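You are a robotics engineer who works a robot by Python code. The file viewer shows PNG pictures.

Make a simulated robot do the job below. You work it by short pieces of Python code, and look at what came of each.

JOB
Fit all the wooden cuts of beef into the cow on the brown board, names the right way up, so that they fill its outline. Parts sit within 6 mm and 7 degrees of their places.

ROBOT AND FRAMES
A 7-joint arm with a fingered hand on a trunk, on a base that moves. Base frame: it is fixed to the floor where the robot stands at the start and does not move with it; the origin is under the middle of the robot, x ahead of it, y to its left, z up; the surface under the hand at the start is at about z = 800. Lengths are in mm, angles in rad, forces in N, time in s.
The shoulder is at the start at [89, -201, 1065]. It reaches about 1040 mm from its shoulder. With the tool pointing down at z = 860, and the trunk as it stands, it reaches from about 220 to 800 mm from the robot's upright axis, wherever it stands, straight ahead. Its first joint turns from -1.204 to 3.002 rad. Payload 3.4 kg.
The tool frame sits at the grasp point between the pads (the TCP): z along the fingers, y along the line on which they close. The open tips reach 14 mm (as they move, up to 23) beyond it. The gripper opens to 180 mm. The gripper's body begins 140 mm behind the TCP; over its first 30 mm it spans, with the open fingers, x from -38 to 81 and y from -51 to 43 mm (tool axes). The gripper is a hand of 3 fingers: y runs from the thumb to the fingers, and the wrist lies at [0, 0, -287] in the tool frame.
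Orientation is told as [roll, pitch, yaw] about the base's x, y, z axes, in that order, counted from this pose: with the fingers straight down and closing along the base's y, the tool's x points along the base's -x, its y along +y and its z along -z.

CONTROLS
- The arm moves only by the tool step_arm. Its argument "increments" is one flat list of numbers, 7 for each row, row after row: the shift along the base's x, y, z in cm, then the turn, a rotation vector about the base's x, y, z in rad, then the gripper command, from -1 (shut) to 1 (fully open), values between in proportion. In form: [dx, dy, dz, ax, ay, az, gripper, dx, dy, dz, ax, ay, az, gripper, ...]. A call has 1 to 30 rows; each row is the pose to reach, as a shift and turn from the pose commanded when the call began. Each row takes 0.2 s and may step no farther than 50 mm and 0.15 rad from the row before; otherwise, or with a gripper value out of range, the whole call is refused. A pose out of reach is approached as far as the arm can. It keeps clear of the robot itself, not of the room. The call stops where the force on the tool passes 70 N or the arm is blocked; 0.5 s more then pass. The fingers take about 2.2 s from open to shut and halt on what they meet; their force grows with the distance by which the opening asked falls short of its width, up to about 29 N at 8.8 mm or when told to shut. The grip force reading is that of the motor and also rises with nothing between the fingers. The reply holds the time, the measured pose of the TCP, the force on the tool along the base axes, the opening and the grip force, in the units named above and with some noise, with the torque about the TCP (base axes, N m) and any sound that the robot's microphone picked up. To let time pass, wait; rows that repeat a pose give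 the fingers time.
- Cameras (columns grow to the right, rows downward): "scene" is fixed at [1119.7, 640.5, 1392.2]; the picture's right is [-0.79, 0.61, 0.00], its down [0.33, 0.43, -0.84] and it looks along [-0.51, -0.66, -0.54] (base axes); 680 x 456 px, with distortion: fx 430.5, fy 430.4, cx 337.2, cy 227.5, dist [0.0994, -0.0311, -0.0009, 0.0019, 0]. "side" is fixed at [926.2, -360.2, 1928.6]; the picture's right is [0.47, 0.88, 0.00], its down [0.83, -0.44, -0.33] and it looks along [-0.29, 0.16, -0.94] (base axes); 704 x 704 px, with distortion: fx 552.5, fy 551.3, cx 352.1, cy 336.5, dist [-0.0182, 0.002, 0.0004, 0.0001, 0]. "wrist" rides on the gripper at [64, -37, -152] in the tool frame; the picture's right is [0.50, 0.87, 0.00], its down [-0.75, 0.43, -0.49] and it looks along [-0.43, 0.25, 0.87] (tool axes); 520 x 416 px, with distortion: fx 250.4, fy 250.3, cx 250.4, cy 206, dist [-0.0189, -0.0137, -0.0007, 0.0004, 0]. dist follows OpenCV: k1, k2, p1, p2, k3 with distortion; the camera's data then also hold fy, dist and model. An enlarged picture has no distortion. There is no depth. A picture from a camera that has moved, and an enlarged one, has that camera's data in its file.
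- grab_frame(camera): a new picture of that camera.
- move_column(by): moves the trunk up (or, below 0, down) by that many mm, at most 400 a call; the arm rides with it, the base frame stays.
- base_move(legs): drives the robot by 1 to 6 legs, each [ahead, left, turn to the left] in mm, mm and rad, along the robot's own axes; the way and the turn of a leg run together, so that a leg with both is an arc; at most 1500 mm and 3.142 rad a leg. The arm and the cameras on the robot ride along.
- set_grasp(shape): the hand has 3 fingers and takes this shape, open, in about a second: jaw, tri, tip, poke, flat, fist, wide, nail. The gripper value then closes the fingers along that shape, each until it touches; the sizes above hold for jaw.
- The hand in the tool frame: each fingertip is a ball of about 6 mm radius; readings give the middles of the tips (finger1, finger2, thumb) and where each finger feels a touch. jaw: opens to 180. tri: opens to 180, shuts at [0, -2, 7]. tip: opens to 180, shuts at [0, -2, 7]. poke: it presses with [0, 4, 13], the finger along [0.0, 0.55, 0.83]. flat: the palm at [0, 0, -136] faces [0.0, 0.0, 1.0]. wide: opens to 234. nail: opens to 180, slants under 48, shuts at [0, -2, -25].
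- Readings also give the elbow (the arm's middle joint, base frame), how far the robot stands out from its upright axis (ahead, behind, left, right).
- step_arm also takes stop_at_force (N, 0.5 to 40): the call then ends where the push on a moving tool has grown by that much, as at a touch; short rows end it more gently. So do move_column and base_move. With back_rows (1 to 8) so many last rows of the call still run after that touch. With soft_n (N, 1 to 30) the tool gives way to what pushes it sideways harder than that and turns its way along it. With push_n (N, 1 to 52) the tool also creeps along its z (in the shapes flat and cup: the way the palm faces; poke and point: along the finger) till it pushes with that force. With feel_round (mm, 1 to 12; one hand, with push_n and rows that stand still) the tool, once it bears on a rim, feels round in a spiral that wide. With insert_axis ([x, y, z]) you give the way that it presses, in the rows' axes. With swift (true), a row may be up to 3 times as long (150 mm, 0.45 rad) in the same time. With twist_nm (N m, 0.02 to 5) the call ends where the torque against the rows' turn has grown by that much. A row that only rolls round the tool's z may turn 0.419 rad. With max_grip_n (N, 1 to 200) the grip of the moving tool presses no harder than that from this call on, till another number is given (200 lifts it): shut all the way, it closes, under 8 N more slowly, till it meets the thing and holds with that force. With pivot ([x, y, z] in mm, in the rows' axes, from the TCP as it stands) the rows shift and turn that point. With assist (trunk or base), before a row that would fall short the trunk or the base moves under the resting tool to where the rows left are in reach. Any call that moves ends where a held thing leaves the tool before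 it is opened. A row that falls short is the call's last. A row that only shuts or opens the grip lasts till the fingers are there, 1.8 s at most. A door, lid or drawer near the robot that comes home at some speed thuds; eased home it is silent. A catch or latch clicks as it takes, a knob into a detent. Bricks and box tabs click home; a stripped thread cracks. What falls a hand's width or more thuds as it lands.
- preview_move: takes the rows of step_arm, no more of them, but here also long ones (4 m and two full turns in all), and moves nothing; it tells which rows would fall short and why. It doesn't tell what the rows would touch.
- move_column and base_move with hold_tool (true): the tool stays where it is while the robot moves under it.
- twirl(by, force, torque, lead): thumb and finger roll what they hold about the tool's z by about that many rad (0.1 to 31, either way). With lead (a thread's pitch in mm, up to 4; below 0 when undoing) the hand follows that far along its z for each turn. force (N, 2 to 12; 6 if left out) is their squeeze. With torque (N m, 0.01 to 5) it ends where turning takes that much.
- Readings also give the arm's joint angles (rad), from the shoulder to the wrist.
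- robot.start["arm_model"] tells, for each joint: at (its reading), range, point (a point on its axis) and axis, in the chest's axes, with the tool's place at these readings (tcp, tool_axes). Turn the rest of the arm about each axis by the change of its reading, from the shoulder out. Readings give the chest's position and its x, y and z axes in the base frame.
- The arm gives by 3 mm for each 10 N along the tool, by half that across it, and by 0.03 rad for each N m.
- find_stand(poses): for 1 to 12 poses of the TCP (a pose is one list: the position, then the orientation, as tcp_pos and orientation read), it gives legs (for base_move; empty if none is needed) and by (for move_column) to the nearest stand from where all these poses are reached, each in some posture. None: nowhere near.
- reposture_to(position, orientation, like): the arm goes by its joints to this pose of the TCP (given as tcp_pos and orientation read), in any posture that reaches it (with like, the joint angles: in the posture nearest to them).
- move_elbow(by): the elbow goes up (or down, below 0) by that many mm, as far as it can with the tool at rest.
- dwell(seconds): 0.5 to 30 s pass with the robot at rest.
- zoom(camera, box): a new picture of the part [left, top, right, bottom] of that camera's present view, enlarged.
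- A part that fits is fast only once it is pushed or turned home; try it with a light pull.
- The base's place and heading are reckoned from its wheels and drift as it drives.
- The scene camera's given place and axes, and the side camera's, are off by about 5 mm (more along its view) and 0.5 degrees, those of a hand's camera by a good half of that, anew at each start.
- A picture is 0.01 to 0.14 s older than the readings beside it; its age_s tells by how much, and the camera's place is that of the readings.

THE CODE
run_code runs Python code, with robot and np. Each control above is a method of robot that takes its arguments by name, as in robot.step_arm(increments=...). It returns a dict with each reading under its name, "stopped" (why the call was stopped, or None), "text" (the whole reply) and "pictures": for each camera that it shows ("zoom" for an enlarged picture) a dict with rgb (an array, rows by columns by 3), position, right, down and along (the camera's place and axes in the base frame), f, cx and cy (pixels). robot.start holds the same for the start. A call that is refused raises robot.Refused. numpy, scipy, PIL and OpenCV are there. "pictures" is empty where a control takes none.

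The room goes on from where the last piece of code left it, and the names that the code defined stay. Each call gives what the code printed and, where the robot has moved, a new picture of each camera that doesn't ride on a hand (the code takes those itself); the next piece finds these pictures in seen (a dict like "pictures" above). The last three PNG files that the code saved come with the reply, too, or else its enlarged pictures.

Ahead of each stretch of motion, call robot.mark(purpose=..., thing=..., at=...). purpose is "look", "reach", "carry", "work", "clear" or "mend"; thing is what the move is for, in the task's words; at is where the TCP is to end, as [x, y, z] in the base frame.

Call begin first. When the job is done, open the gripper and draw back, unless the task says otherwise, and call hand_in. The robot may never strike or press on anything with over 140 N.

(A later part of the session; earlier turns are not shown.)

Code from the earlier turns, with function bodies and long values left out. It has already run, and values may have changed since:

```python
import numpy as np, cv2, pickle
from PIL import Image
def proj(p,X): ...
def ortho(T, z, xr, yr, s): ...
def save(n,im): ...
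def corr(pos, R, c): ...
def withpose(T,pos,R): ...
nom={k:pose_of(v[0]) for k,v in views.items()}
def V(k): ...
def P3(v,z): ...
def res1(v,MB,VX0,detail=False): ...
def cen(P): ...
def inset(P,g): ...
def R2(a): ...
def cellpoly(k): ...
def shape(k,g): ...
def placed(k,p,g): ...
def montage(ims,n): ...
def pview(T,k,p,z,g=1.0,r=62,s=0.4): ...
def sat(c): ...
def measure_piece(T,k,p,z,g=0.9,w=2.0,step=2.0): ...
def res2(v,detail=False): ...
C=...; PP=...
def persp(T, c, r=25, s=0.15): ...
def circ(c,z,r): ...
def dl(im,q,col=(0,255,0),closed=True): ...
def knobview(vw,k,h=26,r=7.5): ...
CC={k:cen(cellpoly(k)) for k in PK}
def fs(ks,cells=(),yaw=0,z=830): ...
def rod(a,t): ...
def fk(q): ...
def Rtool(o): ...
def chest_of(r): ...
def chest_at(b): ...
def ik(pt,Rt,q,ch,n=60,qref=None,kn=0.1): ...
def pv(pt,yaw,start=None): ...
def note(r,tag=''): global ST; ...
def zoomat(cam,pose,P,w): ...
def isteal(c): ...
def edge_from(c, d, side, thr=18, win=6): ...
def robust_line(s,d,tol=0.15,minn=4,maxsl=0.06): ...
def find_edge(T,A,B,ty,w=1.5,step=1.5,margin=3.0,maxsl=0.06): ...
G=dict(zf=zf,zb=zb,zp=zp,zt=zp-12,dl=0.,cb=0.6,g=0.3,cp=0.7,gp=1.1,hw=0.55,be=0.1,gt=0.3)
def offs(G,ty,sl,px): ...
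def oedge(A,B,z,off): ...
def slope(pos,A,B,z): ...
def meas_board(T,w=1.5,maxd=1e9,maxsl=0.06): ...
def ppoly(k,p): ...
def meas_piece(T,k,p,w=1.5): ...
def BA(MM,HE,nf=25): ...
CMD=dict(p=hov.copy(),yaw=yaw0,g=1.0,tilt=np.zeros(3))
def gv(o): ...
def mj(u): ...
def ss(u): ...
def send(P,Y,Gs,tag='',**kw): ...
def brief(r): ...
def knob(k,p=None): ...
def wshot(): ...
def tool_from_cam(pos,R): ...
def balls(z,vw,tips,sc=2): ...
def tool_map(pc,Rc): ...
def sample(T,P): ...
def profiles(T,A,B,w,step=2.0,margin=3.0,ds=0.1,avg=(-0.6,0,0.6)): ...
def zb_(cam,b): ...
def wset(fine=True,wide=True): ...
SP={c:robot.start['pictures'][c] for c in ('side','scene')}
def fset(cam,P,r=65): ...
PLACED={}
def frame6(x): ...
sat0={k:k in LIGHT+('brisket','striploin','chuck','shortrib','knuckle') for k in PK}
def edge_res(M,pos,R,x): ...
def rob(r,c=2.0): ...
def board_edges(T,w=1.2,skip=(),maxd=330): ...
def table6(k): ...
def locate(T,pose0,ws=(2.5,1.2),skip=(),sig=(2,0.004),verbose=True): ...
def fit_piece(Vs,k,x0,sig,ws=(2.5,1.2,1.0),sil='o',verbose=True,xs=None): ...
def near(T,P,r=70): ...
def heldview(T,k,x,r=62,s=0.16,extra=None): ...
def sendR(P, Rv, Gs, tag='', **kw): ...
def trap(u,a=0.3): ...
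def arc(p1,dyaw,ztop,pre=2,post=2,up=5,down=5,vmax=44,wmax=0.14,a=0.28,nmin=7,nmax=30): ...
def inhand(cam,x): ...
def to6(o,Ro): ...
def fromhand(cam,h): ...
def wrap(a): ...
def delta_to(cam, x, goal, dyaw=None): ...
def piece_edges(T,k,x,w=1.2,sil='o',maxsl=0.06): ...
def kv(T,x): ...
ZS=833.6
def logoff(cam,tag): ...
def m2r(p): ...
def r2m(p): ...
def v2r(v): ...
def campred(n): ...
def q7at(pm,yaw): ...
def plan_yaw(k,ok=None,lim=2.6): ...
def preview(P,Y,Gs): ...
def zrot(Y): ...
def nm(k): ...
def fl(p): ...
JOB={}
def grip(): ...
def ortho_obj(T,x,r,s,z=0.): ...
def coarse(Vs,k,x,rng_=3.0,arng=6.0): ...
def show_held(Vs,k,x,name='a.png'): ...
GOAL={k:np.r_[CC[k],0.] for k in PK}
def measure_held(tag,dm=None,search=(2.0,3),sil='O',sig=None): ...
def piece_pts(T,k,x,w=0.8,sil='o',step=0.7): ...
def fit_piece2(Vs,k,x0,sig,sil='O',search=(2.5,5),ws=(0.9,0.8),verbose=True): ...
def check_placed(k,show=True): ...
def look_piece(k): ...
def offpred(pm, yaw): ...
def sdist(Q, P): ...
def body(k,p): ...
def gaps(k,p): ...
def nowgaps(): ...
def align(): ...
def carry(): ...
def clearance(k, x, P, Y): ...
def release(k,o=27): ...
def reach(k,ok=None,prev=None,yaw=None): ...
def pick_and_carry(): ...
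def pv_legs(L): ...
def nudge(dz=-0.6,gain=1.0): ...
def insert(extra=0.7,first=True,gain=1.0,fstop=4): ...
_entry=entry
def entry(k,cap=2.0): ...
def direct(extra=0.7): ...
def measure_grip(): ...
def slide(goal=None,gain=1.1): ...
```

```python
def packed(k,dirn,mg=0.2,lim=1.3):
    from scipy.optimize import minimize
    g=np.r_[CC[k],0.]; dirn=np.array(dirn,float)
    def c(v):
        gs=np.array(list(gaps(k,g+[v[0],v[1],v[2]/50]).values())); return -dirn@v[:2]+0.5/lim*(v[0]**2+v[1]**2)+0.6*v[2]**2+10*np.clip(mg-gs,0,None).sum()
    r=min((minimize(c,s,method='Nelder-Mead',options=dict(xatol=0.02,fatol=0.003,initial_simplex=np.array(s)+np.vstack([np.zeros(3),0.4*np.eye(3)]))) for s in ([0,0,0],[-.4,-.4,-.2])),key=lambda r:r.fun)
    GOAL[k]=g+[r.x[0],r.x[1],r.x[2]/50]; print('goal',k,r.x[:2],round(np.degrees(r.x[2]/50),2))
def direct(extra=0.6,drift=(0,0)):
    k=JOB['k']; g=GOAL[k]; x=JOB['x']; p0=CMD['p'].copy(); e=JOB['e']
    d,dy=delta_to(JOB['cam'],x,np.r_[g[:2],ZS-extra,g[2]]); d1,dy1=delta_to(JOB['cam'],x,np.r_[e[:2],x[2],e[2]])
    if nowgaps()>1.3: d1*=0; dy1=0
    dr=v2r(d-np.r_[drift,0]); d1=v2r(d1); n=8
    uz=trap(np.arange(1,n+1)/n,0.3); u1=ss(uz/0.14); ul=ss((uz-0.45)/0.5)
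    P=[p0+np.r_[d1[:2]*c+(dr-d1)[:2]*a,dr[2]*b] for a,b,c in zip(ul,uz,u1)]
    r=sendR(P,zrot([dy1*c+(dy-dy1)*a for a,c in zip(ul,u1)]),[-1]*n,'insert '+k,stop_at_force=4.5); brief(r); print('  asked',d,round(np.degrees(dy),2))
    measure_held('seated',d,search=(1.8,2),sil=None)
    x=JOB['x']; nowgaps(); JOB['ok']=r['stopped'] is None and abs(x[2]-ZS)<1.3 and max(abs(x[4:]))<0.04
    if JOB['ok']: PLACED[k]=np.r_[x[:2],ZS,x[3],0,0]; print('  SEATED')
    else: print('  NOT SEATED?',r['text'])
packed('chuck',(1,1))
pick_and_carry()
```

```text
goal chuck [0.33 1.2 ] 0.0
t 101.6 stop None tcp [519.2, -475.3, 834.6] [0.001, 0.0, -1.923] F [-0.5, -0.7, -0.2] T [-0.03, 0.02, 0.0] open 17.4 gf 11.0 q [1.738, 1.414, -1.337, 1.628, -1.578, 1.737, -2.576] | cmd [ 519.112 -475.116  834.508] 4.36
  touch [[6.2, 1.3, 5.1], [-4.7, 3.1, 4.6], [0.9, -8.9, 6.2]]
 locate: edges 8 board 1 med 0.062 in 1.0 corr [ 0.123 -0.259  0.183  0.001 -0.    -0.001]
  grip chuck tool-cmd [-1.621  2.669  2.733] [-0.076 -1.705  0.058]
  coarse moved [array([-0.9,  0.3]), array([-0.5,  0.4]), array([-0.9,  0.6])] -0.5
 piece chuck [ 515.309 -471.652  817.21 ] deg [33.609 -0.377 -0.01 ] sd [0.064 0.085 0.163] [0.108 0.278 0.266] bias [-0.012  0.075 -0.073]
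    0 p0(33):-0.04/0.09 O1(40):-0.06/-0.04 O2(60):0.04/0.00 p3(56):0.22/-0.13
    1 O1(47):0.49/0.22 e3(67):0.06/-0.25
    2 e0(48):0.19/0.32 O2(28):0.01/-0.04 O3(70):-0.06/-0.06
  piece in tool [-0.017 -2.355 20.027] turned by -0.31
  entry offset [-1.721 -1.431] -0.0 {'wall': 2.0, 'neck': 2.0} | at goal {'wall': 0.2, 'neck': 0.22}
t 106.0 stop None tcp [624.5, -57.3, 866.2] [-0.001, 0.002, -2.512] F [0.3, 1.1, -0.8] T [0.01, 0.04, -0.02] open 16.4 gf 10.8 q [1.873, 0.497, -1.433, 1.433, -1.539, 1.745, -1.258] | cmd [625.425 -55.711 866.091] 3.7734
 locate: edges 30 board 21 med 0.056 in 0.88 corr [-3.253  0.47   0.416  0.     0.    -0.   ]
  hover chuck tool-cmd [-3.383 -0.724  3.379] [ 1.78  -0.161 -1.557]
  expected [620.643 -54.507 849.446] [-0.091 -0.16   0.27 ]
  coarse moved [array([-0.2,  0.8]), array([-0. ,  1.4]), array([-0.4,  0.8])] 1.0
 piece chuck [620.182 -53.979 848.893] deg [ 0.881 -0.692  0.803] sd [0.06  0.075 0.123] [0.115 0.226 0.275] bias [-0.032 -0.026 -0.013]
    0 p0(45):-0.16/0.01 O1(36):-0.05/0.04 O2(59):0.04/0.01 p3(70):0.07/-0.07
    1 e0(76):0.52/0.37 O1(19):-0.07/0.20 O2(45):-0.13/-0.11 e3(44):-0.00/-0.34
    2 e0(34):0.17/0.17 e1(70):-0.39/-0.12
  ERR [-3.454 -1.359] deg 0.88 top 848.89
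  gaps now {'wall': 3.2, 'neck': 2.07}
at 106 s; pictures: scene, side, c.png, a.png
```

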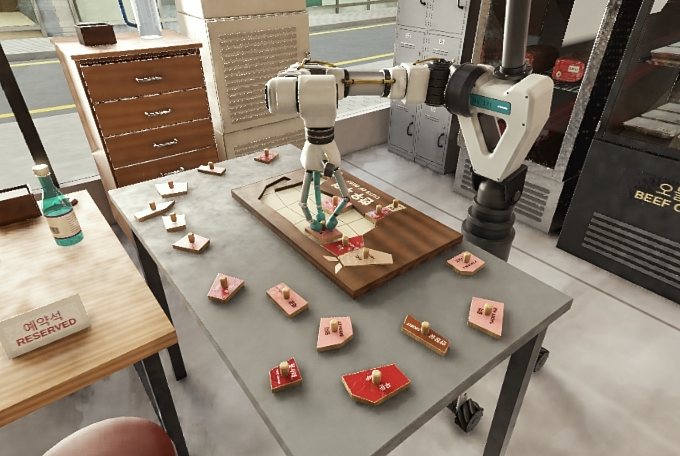

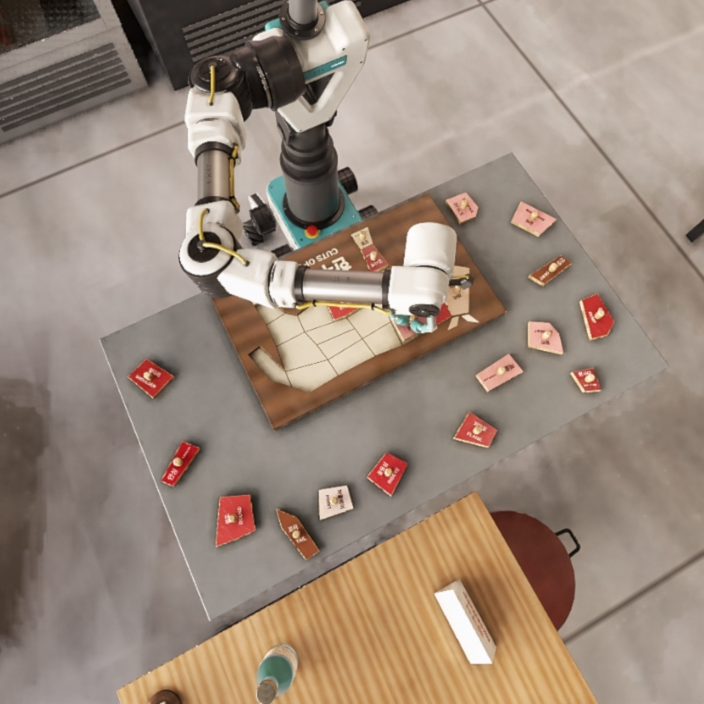

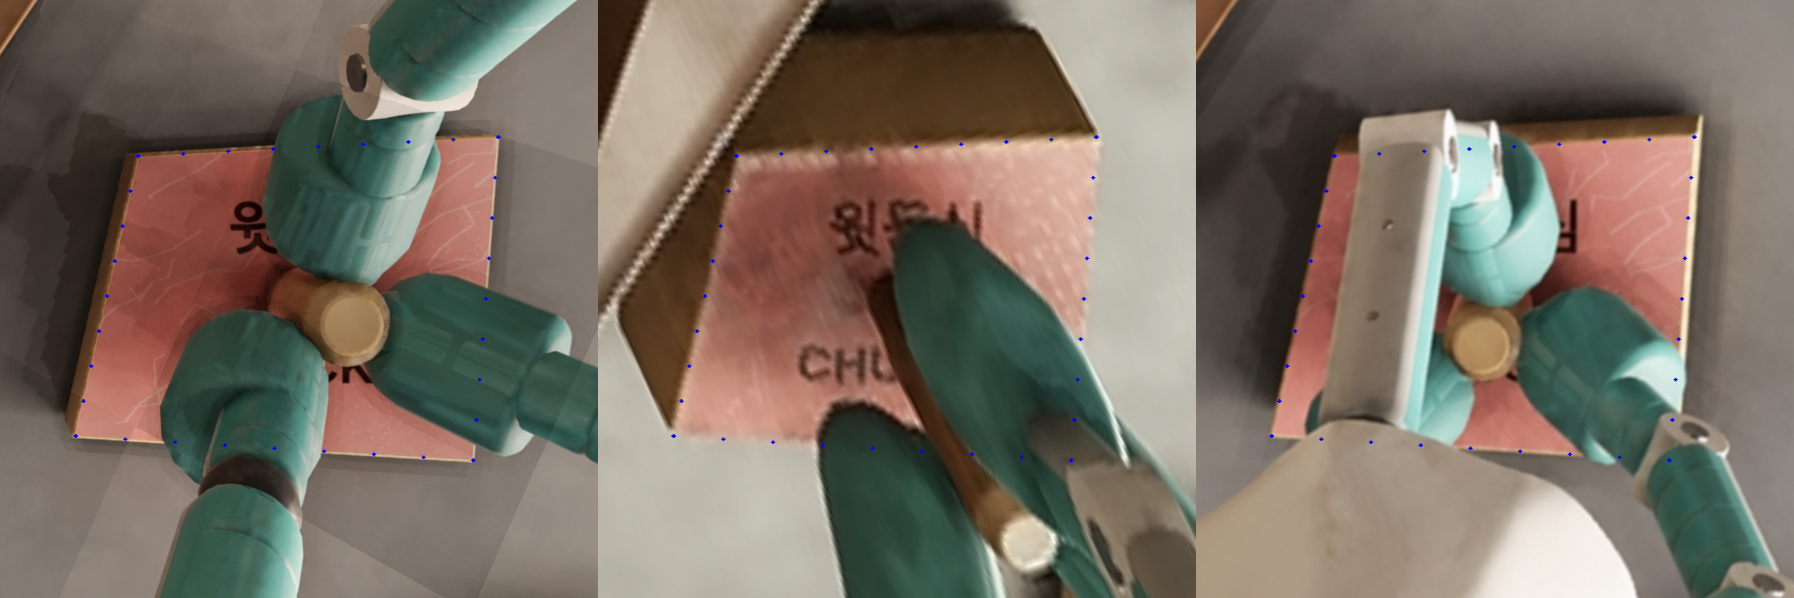

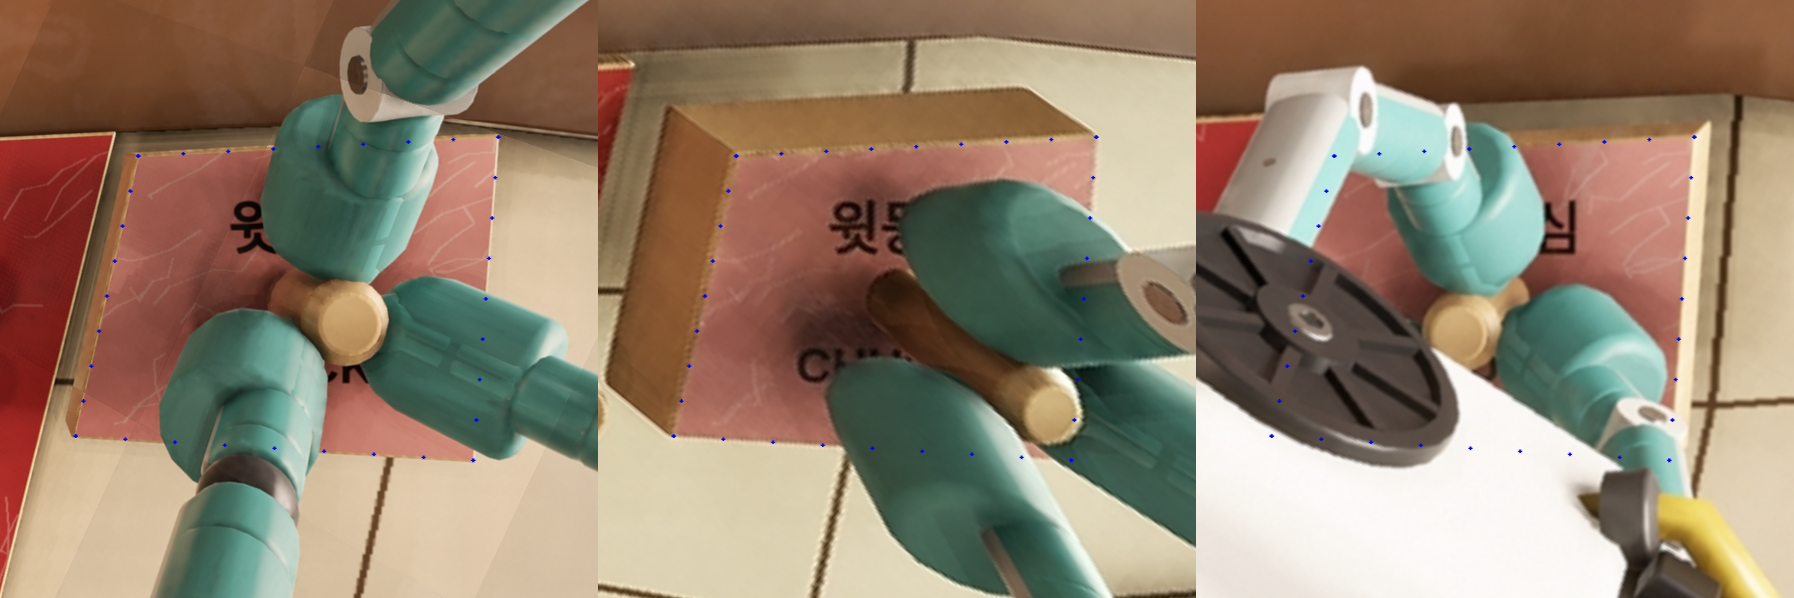

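```python
def finish(k,nxt,tol=0.9,**kw):
    save('c.png',np.array(Image.open('a.png')))
    if not JOB['ok']: return
    if np.linalg.norm(JOB['x'][:2]-GOAL[k][:2])>tol: print('OFF by more than tol'); return
    reach(nxt,prev=k,**kw)
direct(); finish('chuck','shoulder',tol=1.3)
```

```text
gaps now {'wall': 3.2, 'neck': 2.07}
t 108.2 stop None tcp [628.1, -54.2, 849.4] [-0.003, 0.001, -2.52] F [-0.8, -0.6, 0.4] T [-0.03, 0.02, 0.02] open 17.2 gf 11.8 q [1.852, 0.49, -1.442, 1.422, -1.555, 1.724, -1.257] | cmd [628.842 -54.382 850.196] 3.7581
  asked [  3.417   1.33  -15.894] -0.88
 locate: edges 29 board 19 med 0.065 in 0.76 corr [ 0.807 -0.769 -1.1   -0.    -0.005  0.006]
  seated chuck tool-cmd [-2.88   0.36   3.957] [2.337 1.106 5.681]
  expected [624.096 -51.538 833.58 ] [ 0.42  -0.654  0.882]
  coarse moved [array([-0.6,  1. ]), array([-0.6, -0.6]), array([-0.2,  0.4])] 0.0
 piece chuck [623.559 -51.402 833.695] deg [ 0.032 -0.142  1.246] sd [0.07  0.087 0.152] [0.138 0.239 0.323] bias [-0.033 -0.034 -0.003]
    0 p0(43):-0.07/0.02 p1(36):-0.01/-0.00 p2(55):0.11/-0.01 p3(70):0.06/-0.14
    1 e0(85):0.16/0.19 e1(16):-0.19/0.06 e2(46):-0.14/-0.10 e3(66):-0.05/-0.33
    2 e0(42):0.36/0.25 e1(68):-0.47/-0.22
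  ERR [-0.138  1.294] deg 0.03 top 833.7
  gaps now {'wall': 0.32, 'neck': -0.79}
  SEATED
OFF by more than tol
at 108 s; pictures: scene, side, a.png, c.png
```

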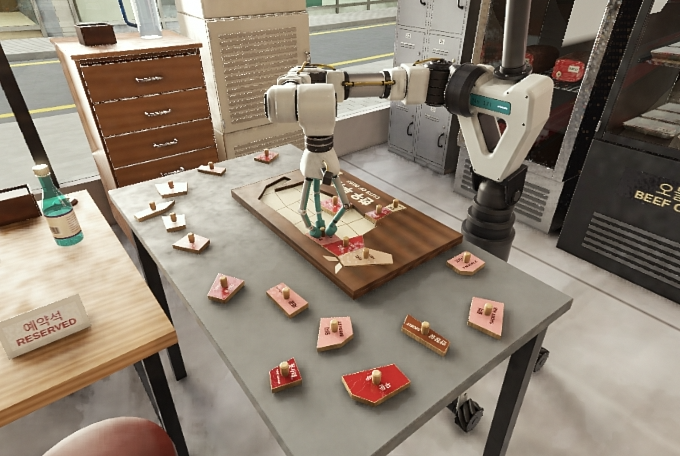

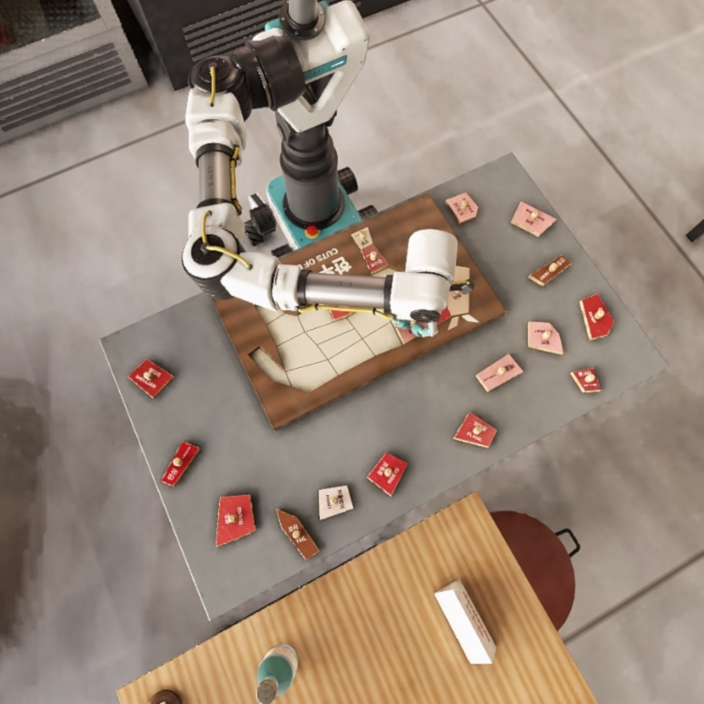

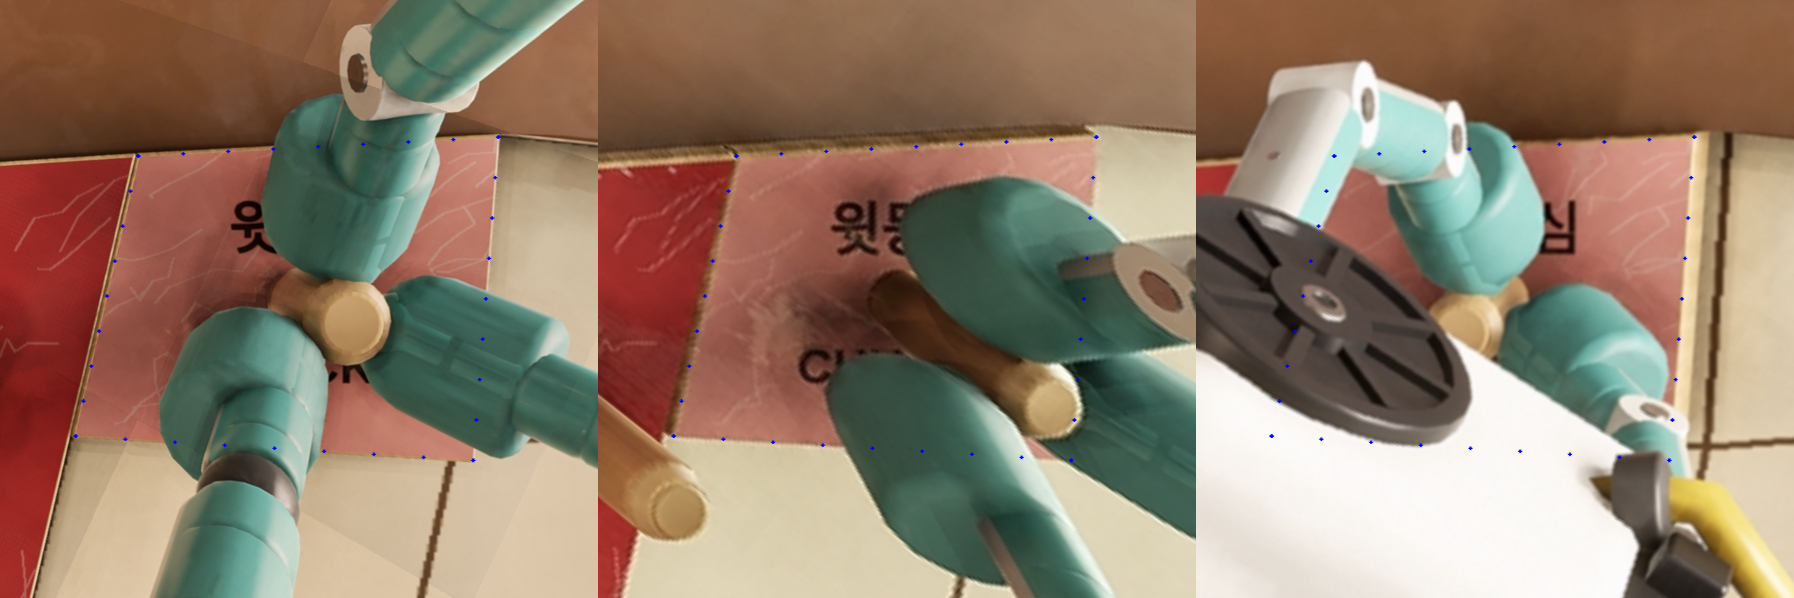

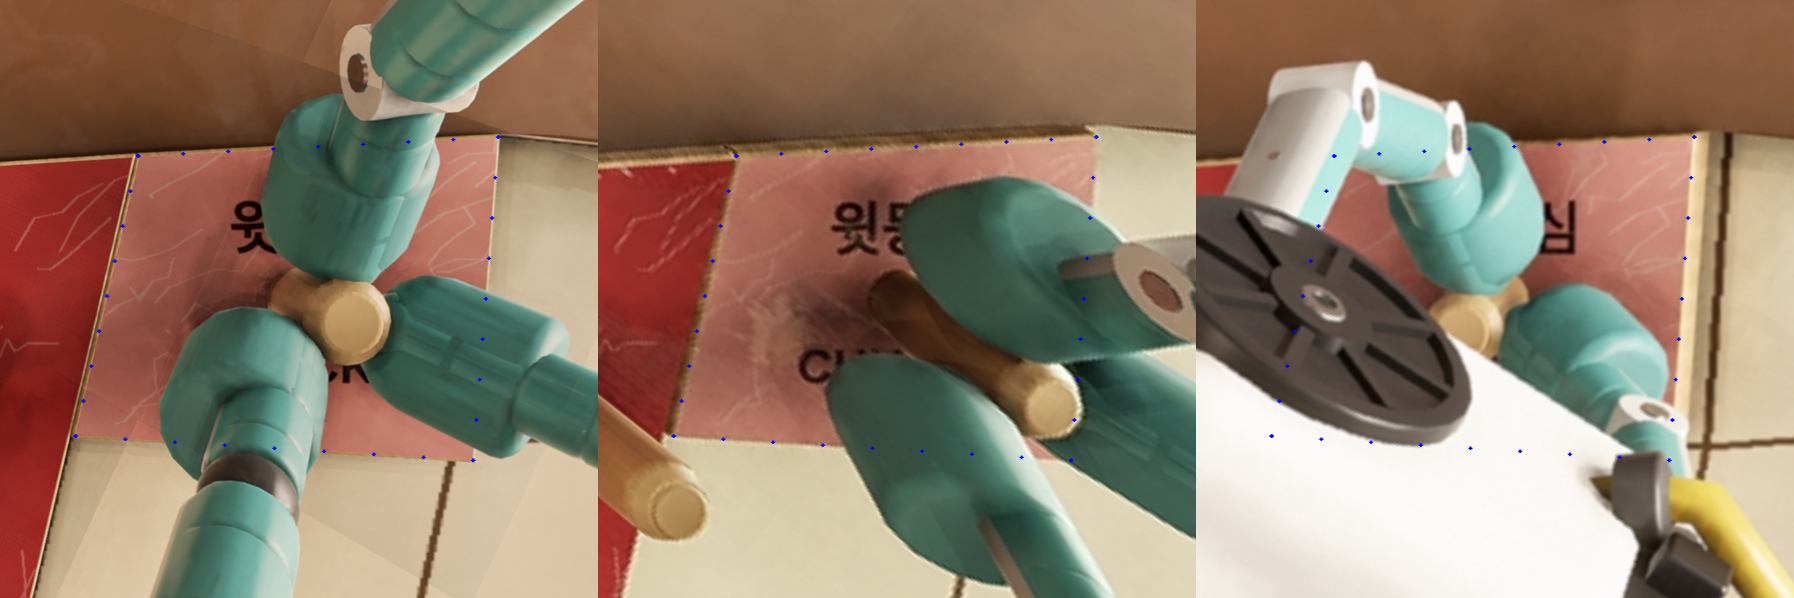

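```python
def boardset():
    P=np.array([530,-130,830.]); out=[]
    for cam,(w,h) in (('side',(118,118)),('scene',(114,76))):
        p=withpose([SP[cam]],*corr(*nom[cam],C[cam]))[0]; U=np.vstack([proj(p,np.array([P3(v,ZS) for v in cellpoly(k)])) for k in PLACED]); lo,hi=U.min(0)-6,U.max(0)+6; T=[]
        for x in np.arange(lo[0],hi[0]-8,w-10):
            for y in np.arange(lo[1],hi[1]-8,h-10):
                if ((U[:,0]>x-12)&(U[:,0]<x+w+12)&(U[:,1]>y-12)&(U[:,1]<y+h+12)).any(): T.append(zb_(cam,[int(x),int(y),int(x)+w,int(y)+h]))
        out.append(withpose(T,*corr(*nom[cam],C[cam])))
    return out
def check_placed(k0,show=True,rad=130):
    global BS
    BS=boardset()
    for k in PLACED:
        if k0 and np.linalg.norm(CC[k]-CC[k0])>rad: continue
        x0=PLACED[k].copy()
        try:
            x,sd=fit_piece2(BS,k,x0,[1,1,.2,.03,.002,.002],sil=None,search=(1.2 if not sat0[k] else 0.8,1.5),verbose=False); good=sd[:2].max()<0.25
            print('  %s off %s %.2f deg top %.2f sd %.2f moved %s %s'%(k,np.round(x[:2]-CC[k],2),np.degrees(x[3]),x[2],sd[:2].max(),np.round(x[:2]-x0[:2],1),'' if good else '(kept old)'))
            if good: PLACED[k]=np.r_[x[:2],ZS,x[3],0,0]
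        except Exception as e: print('no fit',k,e)
    if show:
        xr,yr,s=(360,670),(-400,135),0.3; im=ortho(BS[0],ZS,xr,yr,s)
        for k,x in PLACED.items():
            S=(inset(cellpoly(k),G['gp'])-CC[k])@R2(x[3]).T+x[:2]
            for i in range(len(S)):
                for t in np.linspace(0,1,5): q=S[i]*(1-t)+S[(i+1)%len(S)]*t; cv2.circle(im,(int(round((yr[1]-q[1])/s*16)),int(round((xr[1]-q[0])/s*16))),18,(0,0,255),-1,cv2.LINE_AA,4)
        save('b.png',im)
reach('shoulder',prev='chuck')
```

```text
plan shoulder yaw 3.76 rot -2.16 q7 -2.28 1.04 q4 1.49 1.62 q2 1.59 0.54 err 0.0 0.0
released 26.8 [-0.1, -0.2, 0.2]
t 115.1 stop None tcp [467.8, -588.0, 832.9] [0.0, -0.001, -2.528] F [-0.2, 0.5, -0.4] T [-0.03, -0.02, 0.02] open 32.5 gf 0.0 q [1.73, 1.593, -1.326, 1.513, -1.585, 1.735, -2.265] | cmd [ 469.556 -587.834  835.114] 3.7581
  head off [-0.03  0.59] 0.12 deg top 833.36 sd 0.13 moved [ 0.3 -0.2] 
  neck off [0.22 1.64] -0.04 deg top 833.21 sd 0.09 moved [-0.3  1.4] 
  chuck off [0.63 2.92] 0.06 deg top 833.77 sd 0.16 moved [0.3 0.4] 
 locate: edges 10 board 4 med 0.044 in 1.0 corr [-3.84  -1.638 -2.361  0.003 -0.001 -0.001]
  pre shoulder tool-cmd [-2.496  3.302  1.613] [ 0.338  2.672 -3.677]
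  piece seen off by [-0.725  0.717]
  centring shift [0.182 0.239 1.186]
at 115 s; pictures: scene, side, b.png, a.png
```

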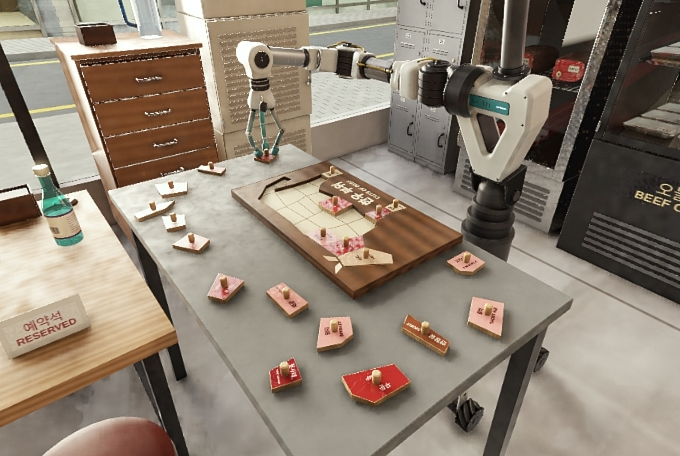

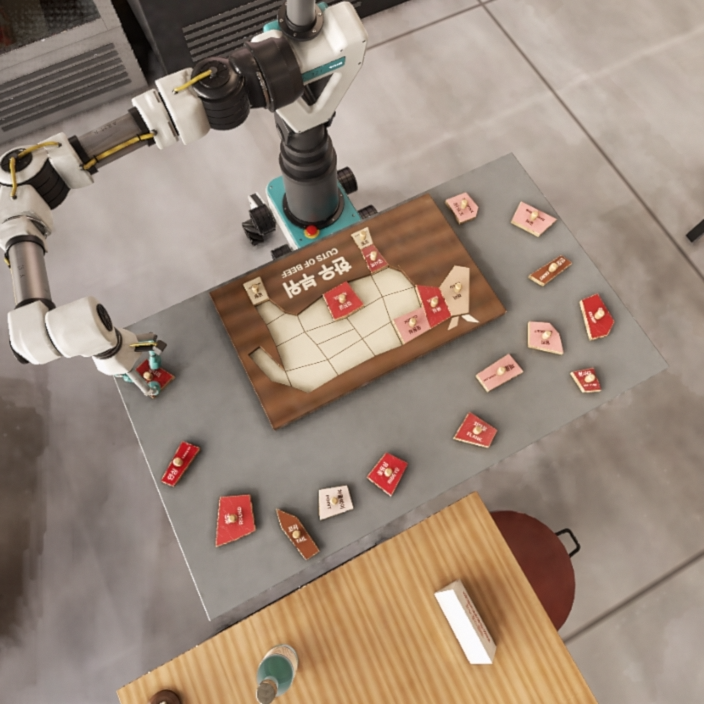

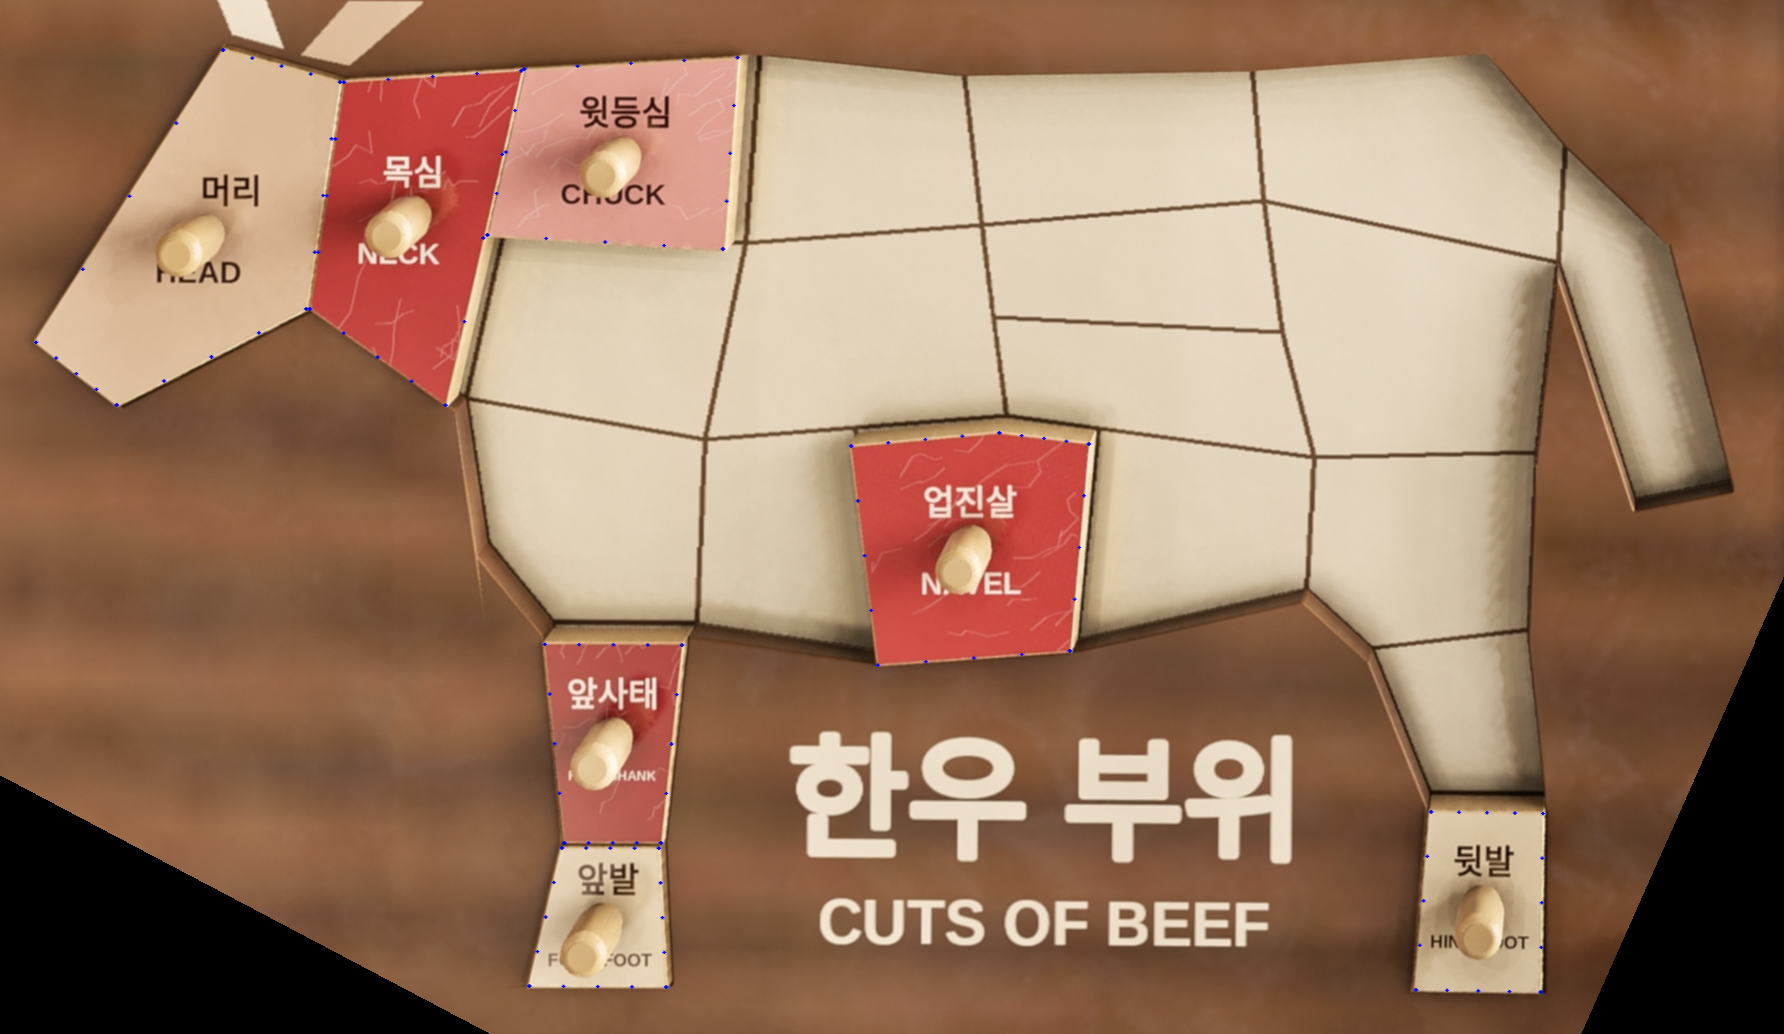

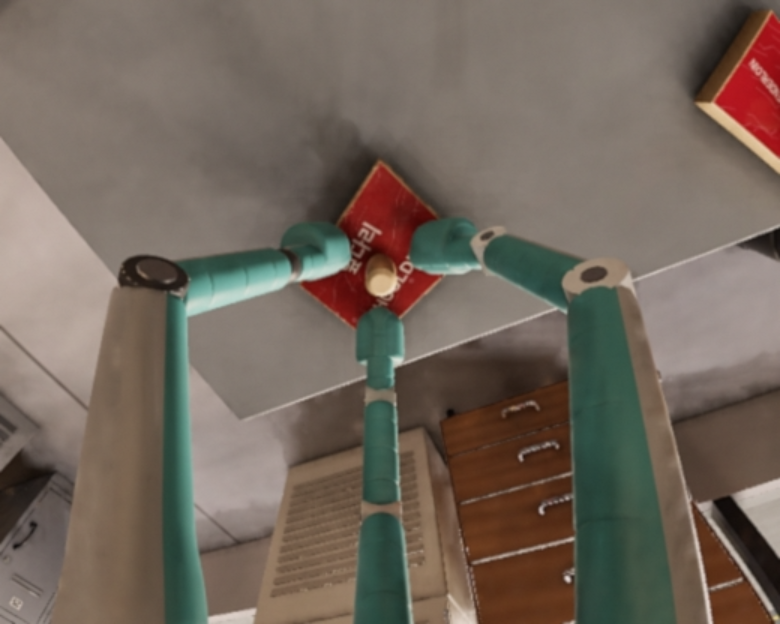

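```python
packed('shoulder',(1,1),mg=0.3,lim=1.2)
pick_and_carry()
```

```text
goal shoulder [1.205 1.203] -0.01
t 116.9 stop None tcp [468.4, -587.7, 834.7] [0.0, -0.001, -2.528] F [-0.9, 0.2, -0.1] T [0.03, 0.02, -0.01] open 17.9 gf 15.2 q [1.731, 1.592, -1.323, 1.511, -1.587, 1.738, -2.265] | cmd [ 469.556 -587.834  836.3  ] 3.7581
  touch [[5.3, 1.9, 5.4], [-6.6, 2.5, 4.9], [-0.5, -9.0, 4.6]]
 locate: edges 4 board 4 med 0.014 in 1.0 corr [-0.02   0.397 -0.756  0.     0.     0.   ]
  grip shoulder tool-cmd [-2.411  3.354  2.441] [ 0.428  1.985 -3.878]
  coarse moved [array([-1.2, -0.8]), array([ 0. , -0.4]), array([-1.2, -0.1])] 3.0
 piece shoulder [ 465.065 -583.584  817.381] deg [126.765  -0.007   0.245] sd [0.05  0.067 0.132] [0.096 0.275 0.156] bias [ 0.014  0.023 -0.171]
    0 p0(36):-0.01/0.00 p1(75):-0.06/-0.01 O2(20):0.05/0.01 p2(18):-0.03/-0.07 O3(49):0.06/0.13 p3(36):-0.05/0.04
    1 e0(77):-0.06/-0.07 O2(38):0.14/0.23
    2 O0(56):0.09/0.14 p0(53):-0.14/-0.10 p1(80):0.51/0.62 O2(48):0.59/0.67 p2(37):-0.54/-0.32 O3(43):-0.10/-0.04 p3(39):-0.42/-0.36
  piece in tool [-1.158 -1.897 21.364] turned by 2.77
  entry offset [-1.642 -2.481] 0.08 {'wall': 2.01, 'neck': 4.26, 'chuck': 2.0} | at goal {'wall': 1.1, 'neck': 1.44, 'chuck': 0.48}
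t 122.7 stop None tcp [567.3, -47.9, 867.5] [0.003, 0.0, 1.546] F [0.4, -0.1, 0.5] T [0.01, 0.0, -0.02] open 18.6 gf 15.2 q [1.908, 0.539, -1.466, 1.625, -1.477, 1.723, 1.122] | cmd [568.322 -46.065 866.767] 1.5469
 locate: edges 29 board 13 med 0.114 in 0.72 corr [-1.532 -0.097 -1.154  0.003  0.    -0.001]
  hover shoulder tool-cmd [-3.014 -0.768  4.267] [1.817 3.63  0.119]
  expected [567.155 -45.682 849.665] [0.301 0.228 0.156]
  coarse moved [array([0.2, 0. ]), array([ 0.8, -0.2]), array([ 0.6, -0.2])] -0.5
 piece shoulder [567.719 -45.787 849.816] deg [ 0.091 -0.219  0.908] sd [0.046 0.039 0.082] [0.089 0.121 0.18 ] bias [ 0.021 -0.037  0.173]
    0 p0(32):0.02/0.01 p1(73):-0.05/-0.03 O2(22):0.02/0.01 p2(20):0.01/0.14 O3(45):0.05/0.03 p3(42):-0.06/-0.07
    1 e0(99):0.40/0.30 O1(20):0.08/0.16 O2(41):-0.30/-0.34 e3(70):-0.15/-0.13
    2 p0(42):0.04/-0.14 p1(66):0.06/0.11 O2(19):-0.53/0.23 p2(18):-0.17/0.19 O3(22):0.18/0.62 p3(16):0.01/-0.49
  ERR [-1.535 -3.085] deg 0.1 top 849.82
  gaps now {'wall': 2.63, 'neck': 4.86, 'chuck': 1.89}
at 123 s; pictures: scene, side, c.png, a.png
```

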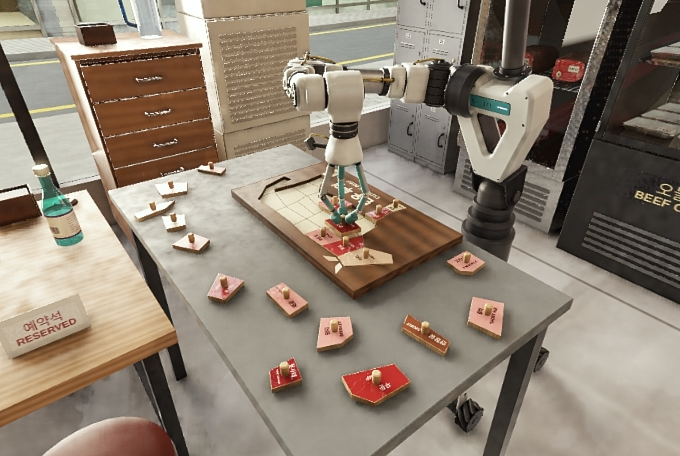

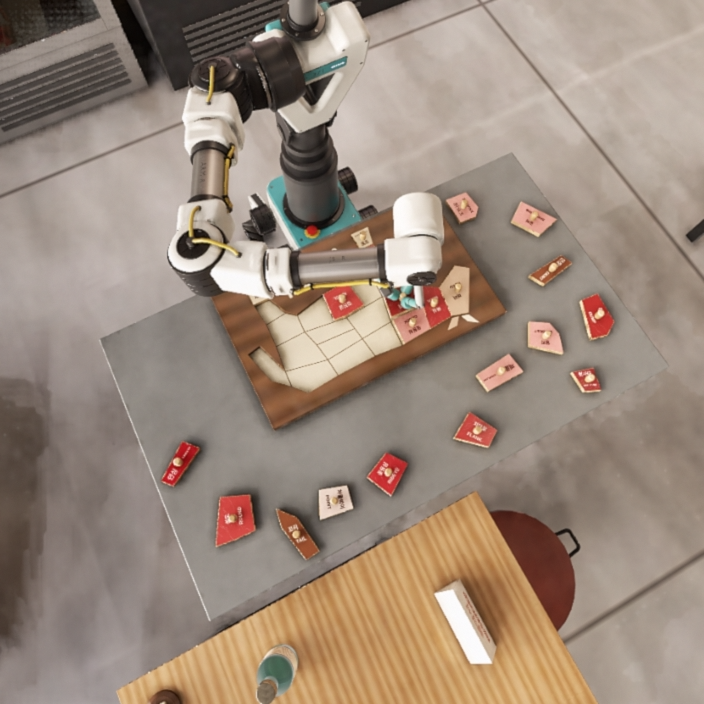

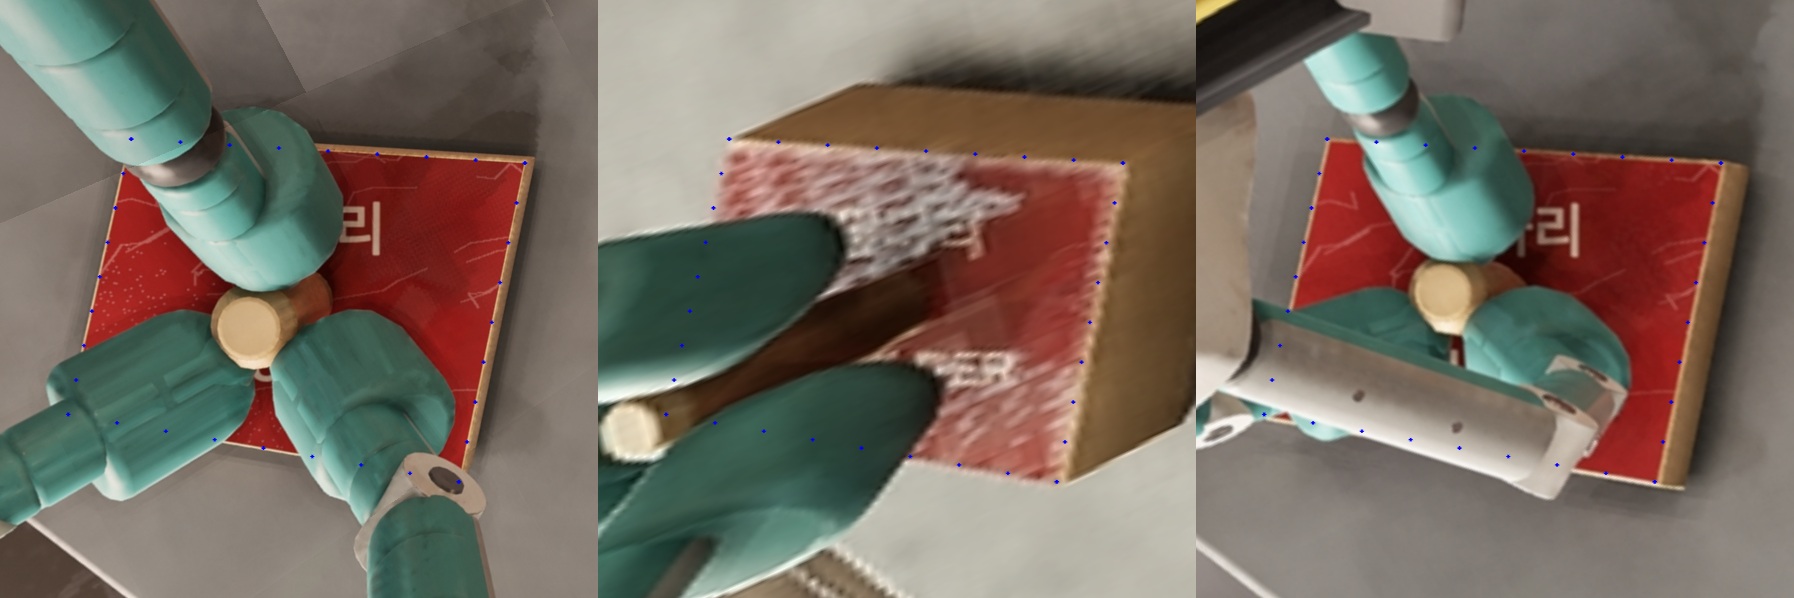

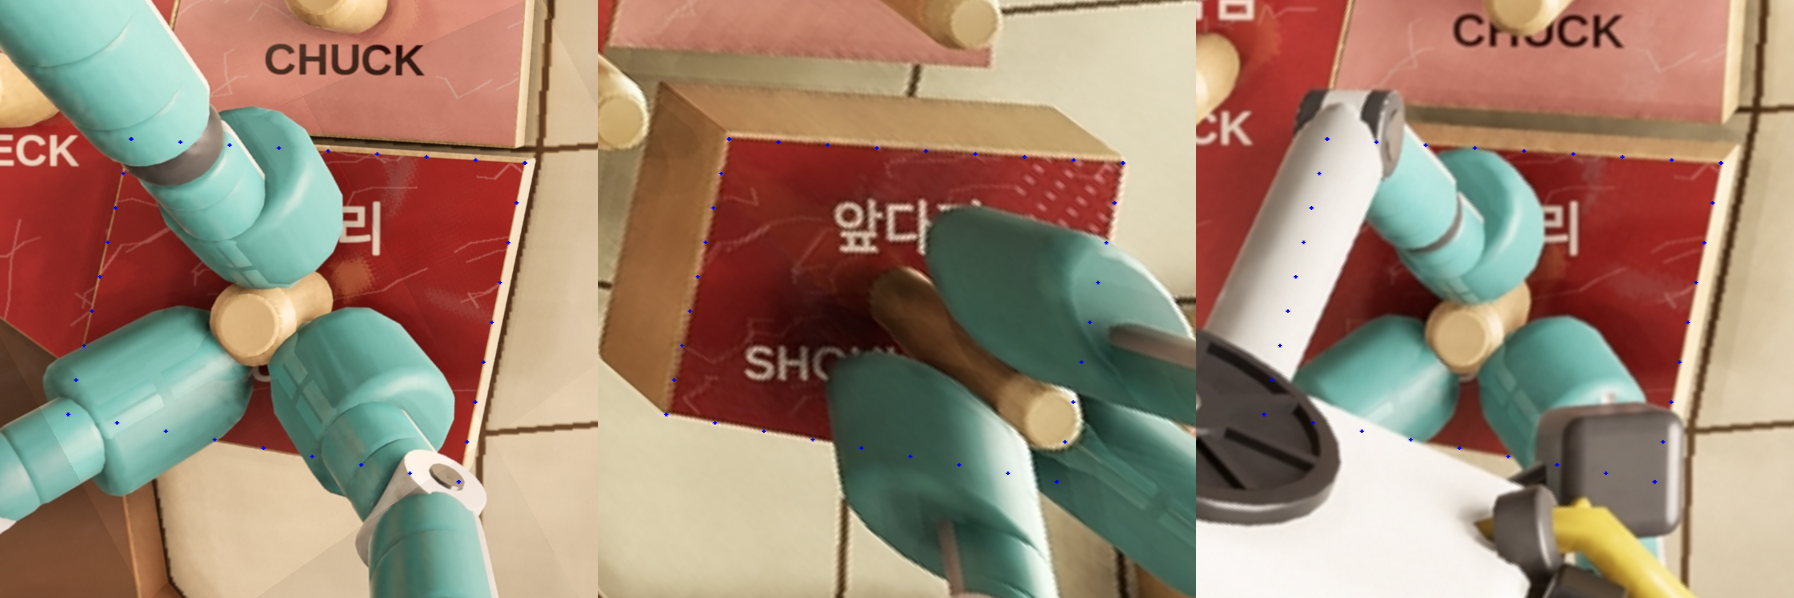

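```python
direct(); save('c.png',np.array(Image.open('a.png')))
a=zb_('scene',[400,290,640,451]); b=zb_('side',[220,130,420,330])
save('a.png',cv2.resize(a['rgb'],None,fx=1.6,fy=1.6)); 
fo=ortho(withpose([b],*corr(*nom['side'],C['side'])),50,(-350,450),(-400,500),1.0); 
fo2=ortho(V('w0'),50,(-350,450),(-400,500),1.0)
save('b.png',np.hstack([fo,fo2])); ZA=a
```

```text
gaps now {'wall': 2.63, 'neck': 4.86, 'chuck': 1.89}
t 124.7 stop None tcp [568.8, -42.3, 851.6] [0.003, -0.002, 1.546] F [-0.7, -0.9, 2.8] T [0.01, -0.02, 0.01] open 18.6 gf 14.8 q [1.885, 0.532, -1.477, 1.625, -1.497, 1.7, 1.126] | cmd [569.854 -42.977 849.95 ] 1.5452
  asked [  1.533   3.089 -16.817] -0.1
 locate: edges 28 board 11 med 0.128 in 0.79 corr [ 0.14   1.328  0.432  0.    -0.001 -0.   ]
  seated shoulder tool-cmd [-3.58   0.47   4.544] [2.403 2.416 1.376]
  expected [568.712 -41.449 833.28 ] [ 0.066 -0.186  0.839]
  coarse moved [array([-0. ,  0.2]), array([-0.4, -0.8]), array([1.2, 0. ])] 0.0
 piece shoulder [569.024 -41.515 833.728] deg [0.246 0.111 0.126] sd [0.048 0.041 0.08 ] [0.095 0.129 0.192] bias [-0.037 -0.045  0.061]
    0 p0(33):-0.01/-0.01 p1(74):-0.06/0.00 p2(19):-0.04/0.13 p3(42):-0.02/0.07
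    1 e0(97):0.08/0.05 e1(20):0.08/0.05 e2(42):-0.11/-0.13 e3(49):-0.05/-0.13
    2 p0(48):0.03/-0.02 p1(67):0.04/0.20 p2(19):0.06/-0.62 p3(23):0.08/-0.36
  ERR [-0.121  1.233] deg 0.25 top 833.73
  gaps now {'wall': 0.19, 'neck': 0.26, 'chuck': 0.59}
  SEATED
at 125 s; pictures: scene, side, c.png, a.png, b.png
```

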